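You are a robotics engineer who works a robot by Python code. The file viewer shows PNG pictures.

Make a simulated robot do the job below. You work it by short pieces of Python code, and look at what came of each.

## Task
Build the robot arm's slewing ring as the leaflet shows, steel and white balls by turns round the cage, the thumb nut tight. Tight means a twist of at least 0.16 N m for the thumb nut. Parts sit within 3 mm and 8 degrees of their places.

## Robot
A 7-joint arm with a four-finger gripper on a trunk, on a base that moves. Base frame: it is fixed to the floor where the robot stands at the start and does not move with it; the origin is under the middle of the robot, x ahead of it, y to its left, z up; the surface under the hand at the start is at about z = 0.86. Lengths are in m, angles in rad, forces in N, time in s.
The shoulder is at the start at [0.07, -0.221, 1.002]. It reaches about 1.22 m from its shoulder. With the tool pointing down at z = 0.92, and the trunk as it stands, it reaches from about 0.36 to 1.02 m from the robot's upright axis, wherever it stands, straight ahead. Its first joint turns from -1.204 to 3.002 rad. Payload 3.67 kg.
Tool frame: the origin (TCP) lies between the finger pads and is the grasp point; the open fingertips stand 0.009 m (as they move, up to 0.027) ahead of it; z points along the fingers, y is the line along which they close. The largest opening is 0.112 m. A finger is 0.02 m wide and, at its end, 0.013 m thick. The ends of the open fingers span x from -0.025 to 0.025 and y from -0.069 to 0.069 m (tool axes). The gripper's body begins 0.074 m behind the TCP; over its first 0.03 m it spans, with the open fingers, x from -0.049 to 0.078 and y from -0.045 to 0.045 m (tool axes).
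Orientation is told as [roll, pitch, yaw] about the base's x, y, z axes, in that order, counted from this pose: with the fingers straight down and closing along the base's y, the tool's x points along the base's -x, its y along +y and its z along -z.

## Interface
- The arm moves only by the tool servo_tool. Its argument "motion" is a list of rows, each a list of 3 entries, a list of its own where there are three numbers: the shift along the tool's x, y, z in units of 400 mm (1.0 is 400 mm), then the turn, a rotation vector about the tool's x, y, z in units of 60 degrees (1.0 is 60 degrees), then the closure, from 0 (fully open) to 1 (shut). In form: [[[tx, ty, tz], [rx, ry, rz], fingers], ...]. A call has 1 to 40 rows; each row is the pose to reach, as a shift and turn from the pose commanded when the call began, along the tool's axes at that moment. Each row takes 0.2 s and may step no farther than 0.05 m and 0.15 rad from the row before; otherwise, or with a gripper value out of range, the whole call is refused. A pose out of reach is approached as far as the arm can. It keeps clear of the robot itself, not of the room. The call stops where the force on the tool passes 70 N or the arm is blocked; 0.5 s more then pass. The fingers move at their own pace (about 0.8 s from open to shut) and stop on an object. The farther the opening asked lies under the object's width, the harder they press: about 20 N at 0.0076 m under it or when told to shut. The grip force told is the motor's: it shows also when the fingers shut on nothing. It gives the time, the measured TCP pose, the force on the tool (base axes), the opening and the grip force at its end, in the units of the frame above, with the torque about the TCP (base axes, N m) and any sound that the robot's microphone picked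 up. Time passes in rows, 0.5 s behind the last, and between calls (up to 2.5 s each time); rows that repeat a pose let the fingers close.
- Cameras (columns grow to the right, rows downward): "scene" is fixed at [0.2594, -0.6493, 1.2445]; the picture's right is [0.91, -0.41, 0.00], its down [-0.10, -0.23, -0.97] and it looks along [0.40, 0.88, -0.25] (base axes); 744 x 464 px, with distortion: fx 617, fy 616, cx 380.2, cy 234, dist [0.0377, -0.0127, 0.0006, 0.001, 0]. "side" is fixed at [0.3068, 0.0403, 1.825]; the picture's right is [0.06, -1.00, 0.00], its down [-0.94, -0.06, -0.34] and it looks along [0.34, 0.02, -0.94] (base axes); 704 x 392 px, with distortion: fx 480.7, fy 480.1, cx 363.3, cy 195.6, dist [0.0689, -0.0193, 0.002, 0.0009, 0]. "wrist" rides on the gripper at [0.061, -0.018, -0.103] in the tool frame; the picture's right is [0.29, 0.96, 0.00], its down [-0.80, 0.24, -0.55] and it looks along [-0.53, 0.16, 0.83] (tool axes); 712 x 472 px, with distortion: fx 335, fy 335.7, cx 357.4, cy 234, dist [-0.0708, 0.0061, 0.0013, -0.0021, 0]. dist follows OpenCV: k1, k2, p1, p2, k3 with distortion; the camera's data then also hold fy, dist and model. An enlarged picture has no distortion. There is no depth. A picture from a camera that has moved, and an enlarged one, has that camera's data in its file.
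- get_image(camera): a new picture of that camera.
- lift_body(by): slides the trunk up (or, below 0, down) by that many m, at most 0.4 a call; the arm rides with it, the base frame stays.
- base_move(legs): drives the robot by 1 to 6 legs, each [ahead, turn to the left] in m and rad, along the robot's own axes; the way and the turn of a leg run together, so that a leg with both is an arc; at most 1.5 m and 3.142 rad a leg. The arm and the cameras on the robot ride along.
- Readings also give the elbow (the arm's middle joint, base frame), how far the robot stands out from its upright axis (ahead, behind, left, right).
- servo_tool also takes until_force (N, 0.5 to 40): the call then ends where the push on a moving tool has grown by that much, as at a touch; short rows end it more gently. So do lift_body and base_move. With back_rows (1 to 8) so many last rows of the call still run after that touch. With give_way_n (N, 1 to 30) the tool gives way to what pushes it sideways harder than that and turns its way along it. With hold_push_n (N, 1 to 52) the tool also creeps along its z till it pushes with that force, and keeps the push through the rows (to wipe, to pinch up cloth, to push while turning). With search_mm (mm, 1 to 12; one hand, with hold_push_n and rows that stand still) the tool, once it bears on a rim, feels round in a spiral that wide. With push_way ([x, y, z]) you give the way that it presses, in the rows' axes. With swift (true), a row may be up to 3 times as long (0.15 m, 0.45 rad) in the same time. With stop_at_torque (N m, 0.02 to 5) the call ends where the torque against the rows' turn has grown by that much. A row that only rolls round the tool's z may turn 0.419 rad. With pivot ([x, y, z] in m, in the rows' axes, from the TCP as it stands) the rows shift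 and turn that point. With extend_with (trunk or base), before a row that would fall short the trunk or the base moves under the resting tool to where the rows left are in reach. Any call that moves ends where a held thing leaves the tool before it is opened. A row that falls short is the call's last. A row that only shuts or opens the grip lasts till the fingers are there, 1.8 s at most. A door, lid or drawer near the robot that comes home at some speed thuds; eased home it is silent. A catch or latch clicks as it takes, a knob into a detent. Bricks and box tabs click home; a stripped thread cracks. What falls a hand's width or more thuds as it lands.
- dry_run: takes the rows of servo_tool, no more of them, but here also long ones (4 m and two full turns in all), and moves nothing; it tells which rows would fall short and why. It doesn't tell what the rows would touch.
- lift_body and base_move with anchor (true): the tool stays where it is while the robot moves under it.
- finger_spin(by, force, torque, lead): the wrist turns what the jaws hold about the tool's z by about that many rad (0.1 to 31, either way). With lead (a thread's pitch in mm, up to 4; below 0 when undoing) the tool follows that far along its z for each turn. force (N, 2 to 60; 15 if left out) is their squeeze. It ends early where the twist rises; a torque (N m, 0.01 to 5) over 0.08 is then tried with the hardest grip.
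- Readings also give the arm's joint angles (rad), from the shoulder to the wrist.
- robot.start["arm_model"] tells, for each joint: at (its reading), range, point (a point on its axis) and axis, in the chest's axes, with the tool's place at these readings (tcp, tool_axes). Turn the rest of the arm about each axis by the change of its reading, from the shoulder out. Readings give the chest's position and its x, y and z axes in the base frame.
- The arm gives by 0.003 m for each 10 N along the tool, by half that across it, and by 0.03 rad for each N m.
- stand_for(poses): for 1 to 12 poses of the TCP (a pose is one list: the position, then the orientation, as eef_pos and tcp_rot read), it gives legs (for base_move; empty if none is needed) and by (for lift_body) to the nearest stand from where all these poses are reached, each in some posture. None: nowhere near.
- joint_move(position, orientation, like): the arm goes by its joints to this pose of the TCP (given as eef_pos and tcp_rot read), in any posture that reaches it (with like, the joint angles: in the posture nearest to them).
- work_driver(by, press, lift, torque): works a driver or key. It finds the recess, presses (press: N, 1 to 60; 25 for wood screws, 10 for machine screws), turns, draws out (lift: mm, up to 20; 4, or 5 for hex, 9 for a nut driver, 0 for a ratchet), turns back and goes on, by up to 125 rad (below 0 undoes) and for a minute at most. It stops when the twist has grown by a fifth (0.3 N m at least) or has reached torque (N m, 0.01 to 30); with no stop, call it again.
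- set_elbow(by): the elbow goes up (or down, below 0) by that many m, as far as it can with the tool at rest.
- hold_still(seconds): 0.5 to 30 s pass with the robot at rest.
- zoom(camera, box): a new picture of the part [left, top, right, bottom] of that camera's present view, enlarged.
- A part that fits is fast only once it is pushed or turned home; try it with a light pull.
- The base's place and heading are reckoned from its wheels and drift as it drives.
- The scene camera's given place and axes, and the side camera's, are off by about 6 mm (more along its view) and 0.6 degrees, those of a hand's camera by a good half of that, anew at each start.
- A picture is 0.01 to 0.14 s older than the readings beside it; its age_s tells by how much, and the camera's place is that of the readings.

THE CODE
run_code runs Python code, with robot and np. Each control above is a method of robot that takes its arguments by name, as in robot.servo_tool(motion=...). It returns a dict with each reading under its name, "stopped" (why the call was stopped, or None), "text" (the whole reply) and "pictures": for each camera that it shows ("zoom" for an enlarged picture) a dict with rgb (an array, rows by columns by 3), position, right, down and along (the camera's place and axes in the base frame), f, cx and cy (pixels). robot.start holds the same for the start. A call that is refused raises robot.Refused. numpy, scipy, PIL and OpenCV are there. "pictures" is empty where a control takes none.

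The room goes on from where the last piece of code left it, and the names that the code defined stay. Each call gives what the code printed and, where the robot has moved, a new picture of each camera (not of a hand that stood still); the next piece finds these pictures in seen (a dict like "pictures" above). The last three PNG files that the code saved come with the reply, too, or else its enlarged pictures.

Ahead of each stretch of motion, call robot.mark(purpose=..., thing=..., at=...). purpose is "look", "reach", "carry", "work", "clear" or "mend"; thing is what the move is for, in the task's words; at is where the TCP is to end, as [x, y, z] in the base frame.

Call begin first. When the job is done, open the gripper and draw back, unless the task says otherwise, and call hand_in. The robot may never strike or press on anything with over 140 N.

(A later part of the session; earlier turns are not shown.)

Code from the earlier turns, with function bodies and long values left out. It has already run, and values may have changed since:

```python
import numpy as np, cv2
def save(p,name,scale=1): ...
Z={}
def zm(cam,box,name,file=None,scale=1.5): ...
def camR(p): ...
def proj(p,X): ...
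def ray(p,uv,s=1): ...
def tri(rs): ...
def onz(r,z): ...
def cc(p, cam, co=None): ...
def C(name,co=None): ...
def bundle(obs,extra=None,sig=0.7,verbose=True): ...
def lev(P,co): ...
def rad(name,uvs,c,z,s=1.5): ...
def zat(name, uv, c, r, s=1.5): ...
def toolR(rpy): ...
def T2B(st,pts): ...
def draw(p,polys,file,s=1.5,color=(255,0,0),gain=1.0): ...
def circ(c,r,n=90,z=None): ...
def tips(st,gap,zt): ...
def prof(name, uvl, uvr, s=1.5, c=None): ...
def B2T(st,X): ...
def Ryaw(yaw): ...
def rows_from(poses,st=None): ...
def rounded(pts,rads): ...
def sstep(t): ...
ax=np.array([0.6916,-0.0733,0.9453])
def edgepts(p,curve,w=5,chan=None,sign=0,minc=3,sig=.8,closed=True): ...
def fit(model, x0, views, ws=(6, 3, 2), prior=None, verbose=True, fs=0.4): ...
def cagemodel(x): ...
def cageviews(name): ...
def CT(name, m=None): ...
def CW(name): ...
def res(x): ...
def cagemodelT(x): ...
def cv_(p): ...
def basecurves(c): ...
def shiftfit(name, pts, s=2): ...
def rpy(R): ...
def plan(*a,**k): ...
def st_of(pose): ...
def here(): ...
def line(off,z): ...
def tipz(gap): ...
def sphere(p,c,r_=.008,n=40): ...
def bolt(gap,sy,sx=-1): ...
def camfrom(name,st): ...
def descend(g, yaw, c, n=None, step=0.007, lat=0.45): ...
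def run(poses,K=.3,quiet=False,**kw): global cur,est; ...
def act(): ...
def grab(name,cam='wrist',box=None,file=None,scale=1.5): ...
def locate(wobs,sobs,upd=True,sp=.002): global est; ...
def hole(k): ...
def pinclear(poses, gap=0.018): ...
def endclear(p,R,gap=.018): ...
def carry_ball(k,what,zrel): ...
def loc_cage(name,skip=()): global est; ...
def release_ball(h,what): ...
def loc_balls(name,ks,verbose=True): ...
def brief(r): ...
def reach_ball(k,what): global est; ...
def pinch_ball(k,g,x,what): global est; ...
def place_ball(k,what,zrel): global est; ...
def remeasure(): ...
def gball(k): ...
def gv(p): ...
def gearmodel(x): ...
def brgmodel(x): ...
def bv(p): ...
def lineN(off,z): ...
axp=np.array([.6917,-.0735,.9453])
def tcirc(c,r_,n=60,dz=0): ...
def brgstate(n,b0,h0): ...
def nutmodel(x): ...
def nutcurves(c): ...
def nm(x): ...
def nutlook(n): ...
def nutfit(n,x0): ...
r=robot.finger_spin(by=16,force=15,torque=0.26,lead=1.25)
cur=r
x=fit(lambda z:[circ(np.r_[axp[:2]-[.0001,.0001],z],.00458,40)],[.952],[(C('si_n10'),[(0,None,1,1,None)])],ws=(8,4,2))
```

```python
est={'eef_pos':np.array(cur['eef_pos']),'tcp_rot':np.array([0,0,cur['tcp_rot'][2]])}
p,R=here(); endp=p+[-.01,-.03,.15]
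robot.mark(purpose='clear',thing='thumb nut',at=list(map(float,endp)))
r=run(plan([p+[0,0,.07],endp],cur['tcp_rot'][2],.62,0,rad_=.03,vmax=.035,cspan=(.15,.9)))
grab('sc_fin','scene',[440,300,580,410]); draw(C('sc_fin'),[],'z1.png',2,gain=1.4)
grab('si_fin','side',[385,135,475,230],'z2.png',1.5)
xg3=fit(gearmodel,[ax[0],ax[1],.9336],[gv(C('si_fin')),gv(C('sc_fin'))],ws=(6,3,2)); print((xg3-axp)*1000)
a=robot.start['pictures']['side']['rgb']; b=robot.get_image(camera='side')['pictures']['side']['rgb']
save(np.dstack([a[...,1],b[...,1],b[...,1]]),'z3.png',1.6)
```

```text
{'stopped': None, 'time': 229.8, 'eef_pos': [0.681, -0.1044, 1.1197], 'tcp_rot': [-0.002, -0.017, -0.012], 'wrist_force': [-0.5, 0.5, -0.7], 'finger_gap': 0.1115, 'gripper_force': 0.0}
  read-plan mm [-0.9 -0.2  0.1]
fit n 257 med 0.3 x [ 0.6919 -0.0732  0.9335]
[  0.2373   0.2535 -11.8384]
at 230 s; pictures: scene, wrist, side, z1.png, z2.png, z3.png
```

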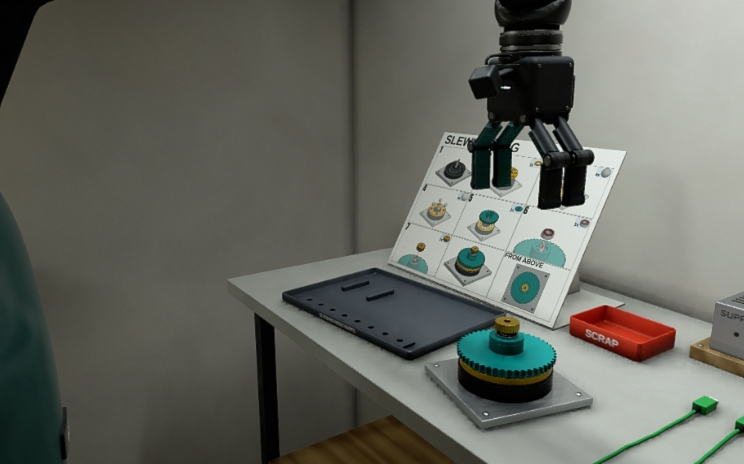

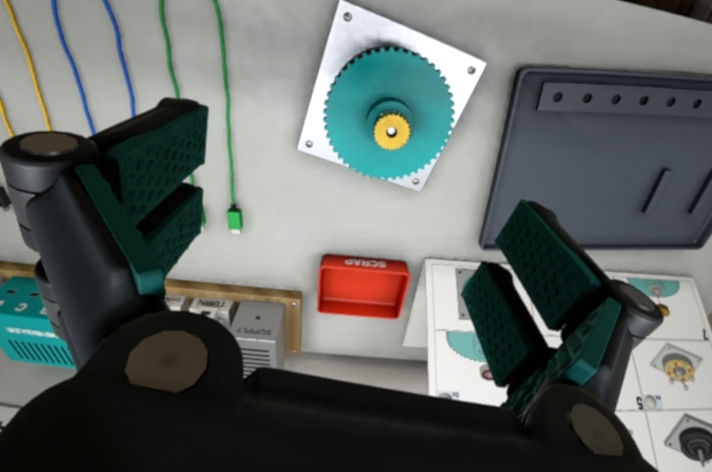

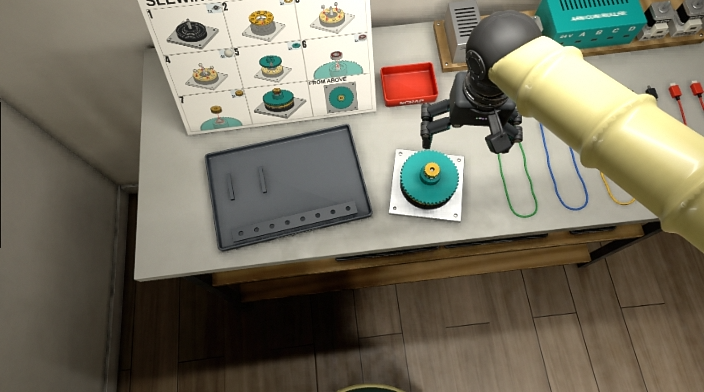

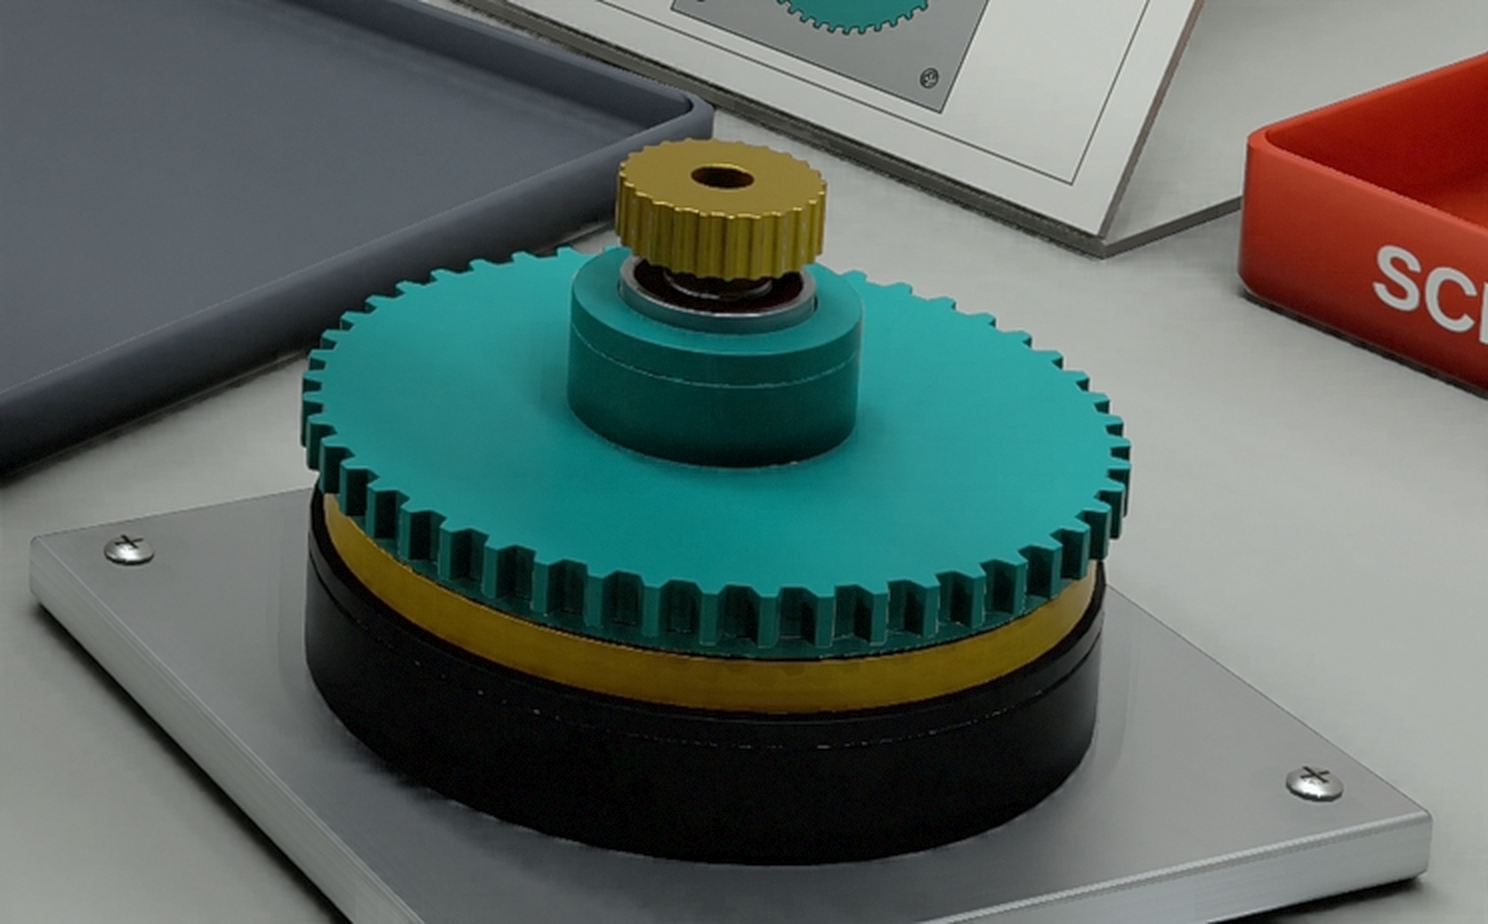

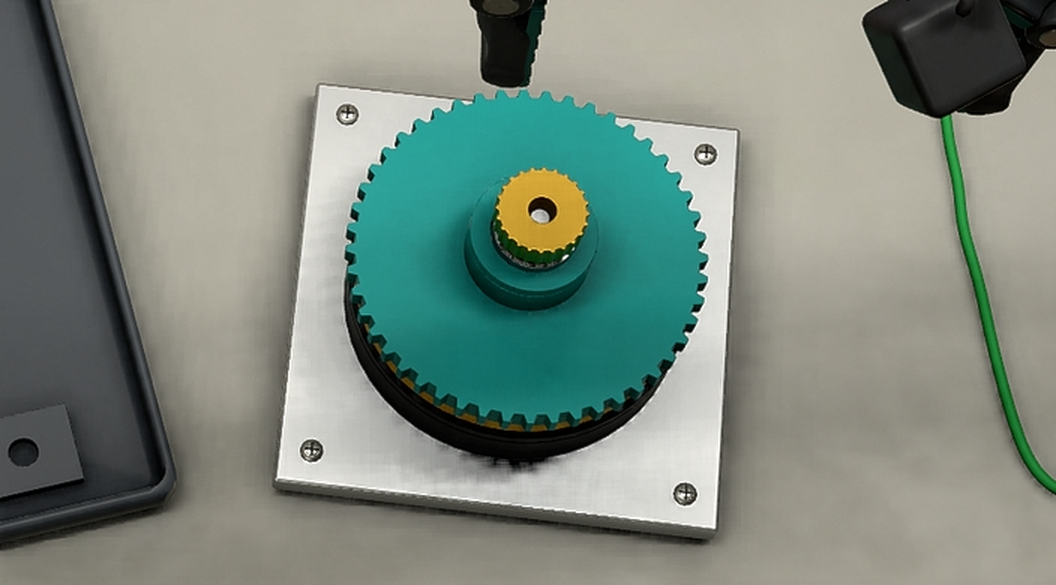

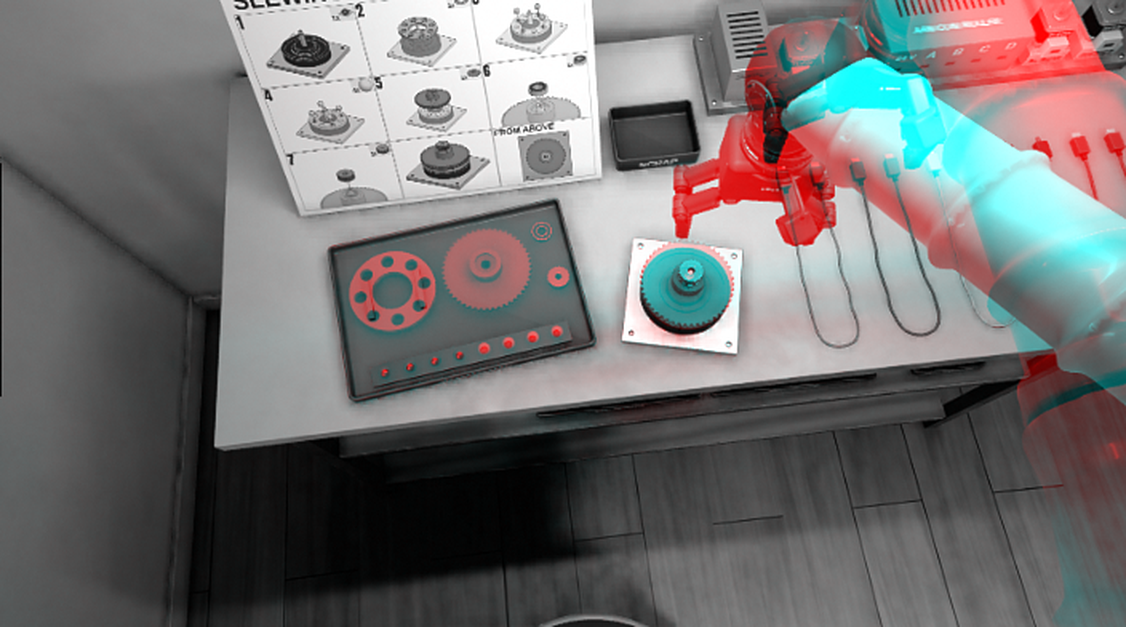

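Request:
hand_in()

```text
Handed in.
```

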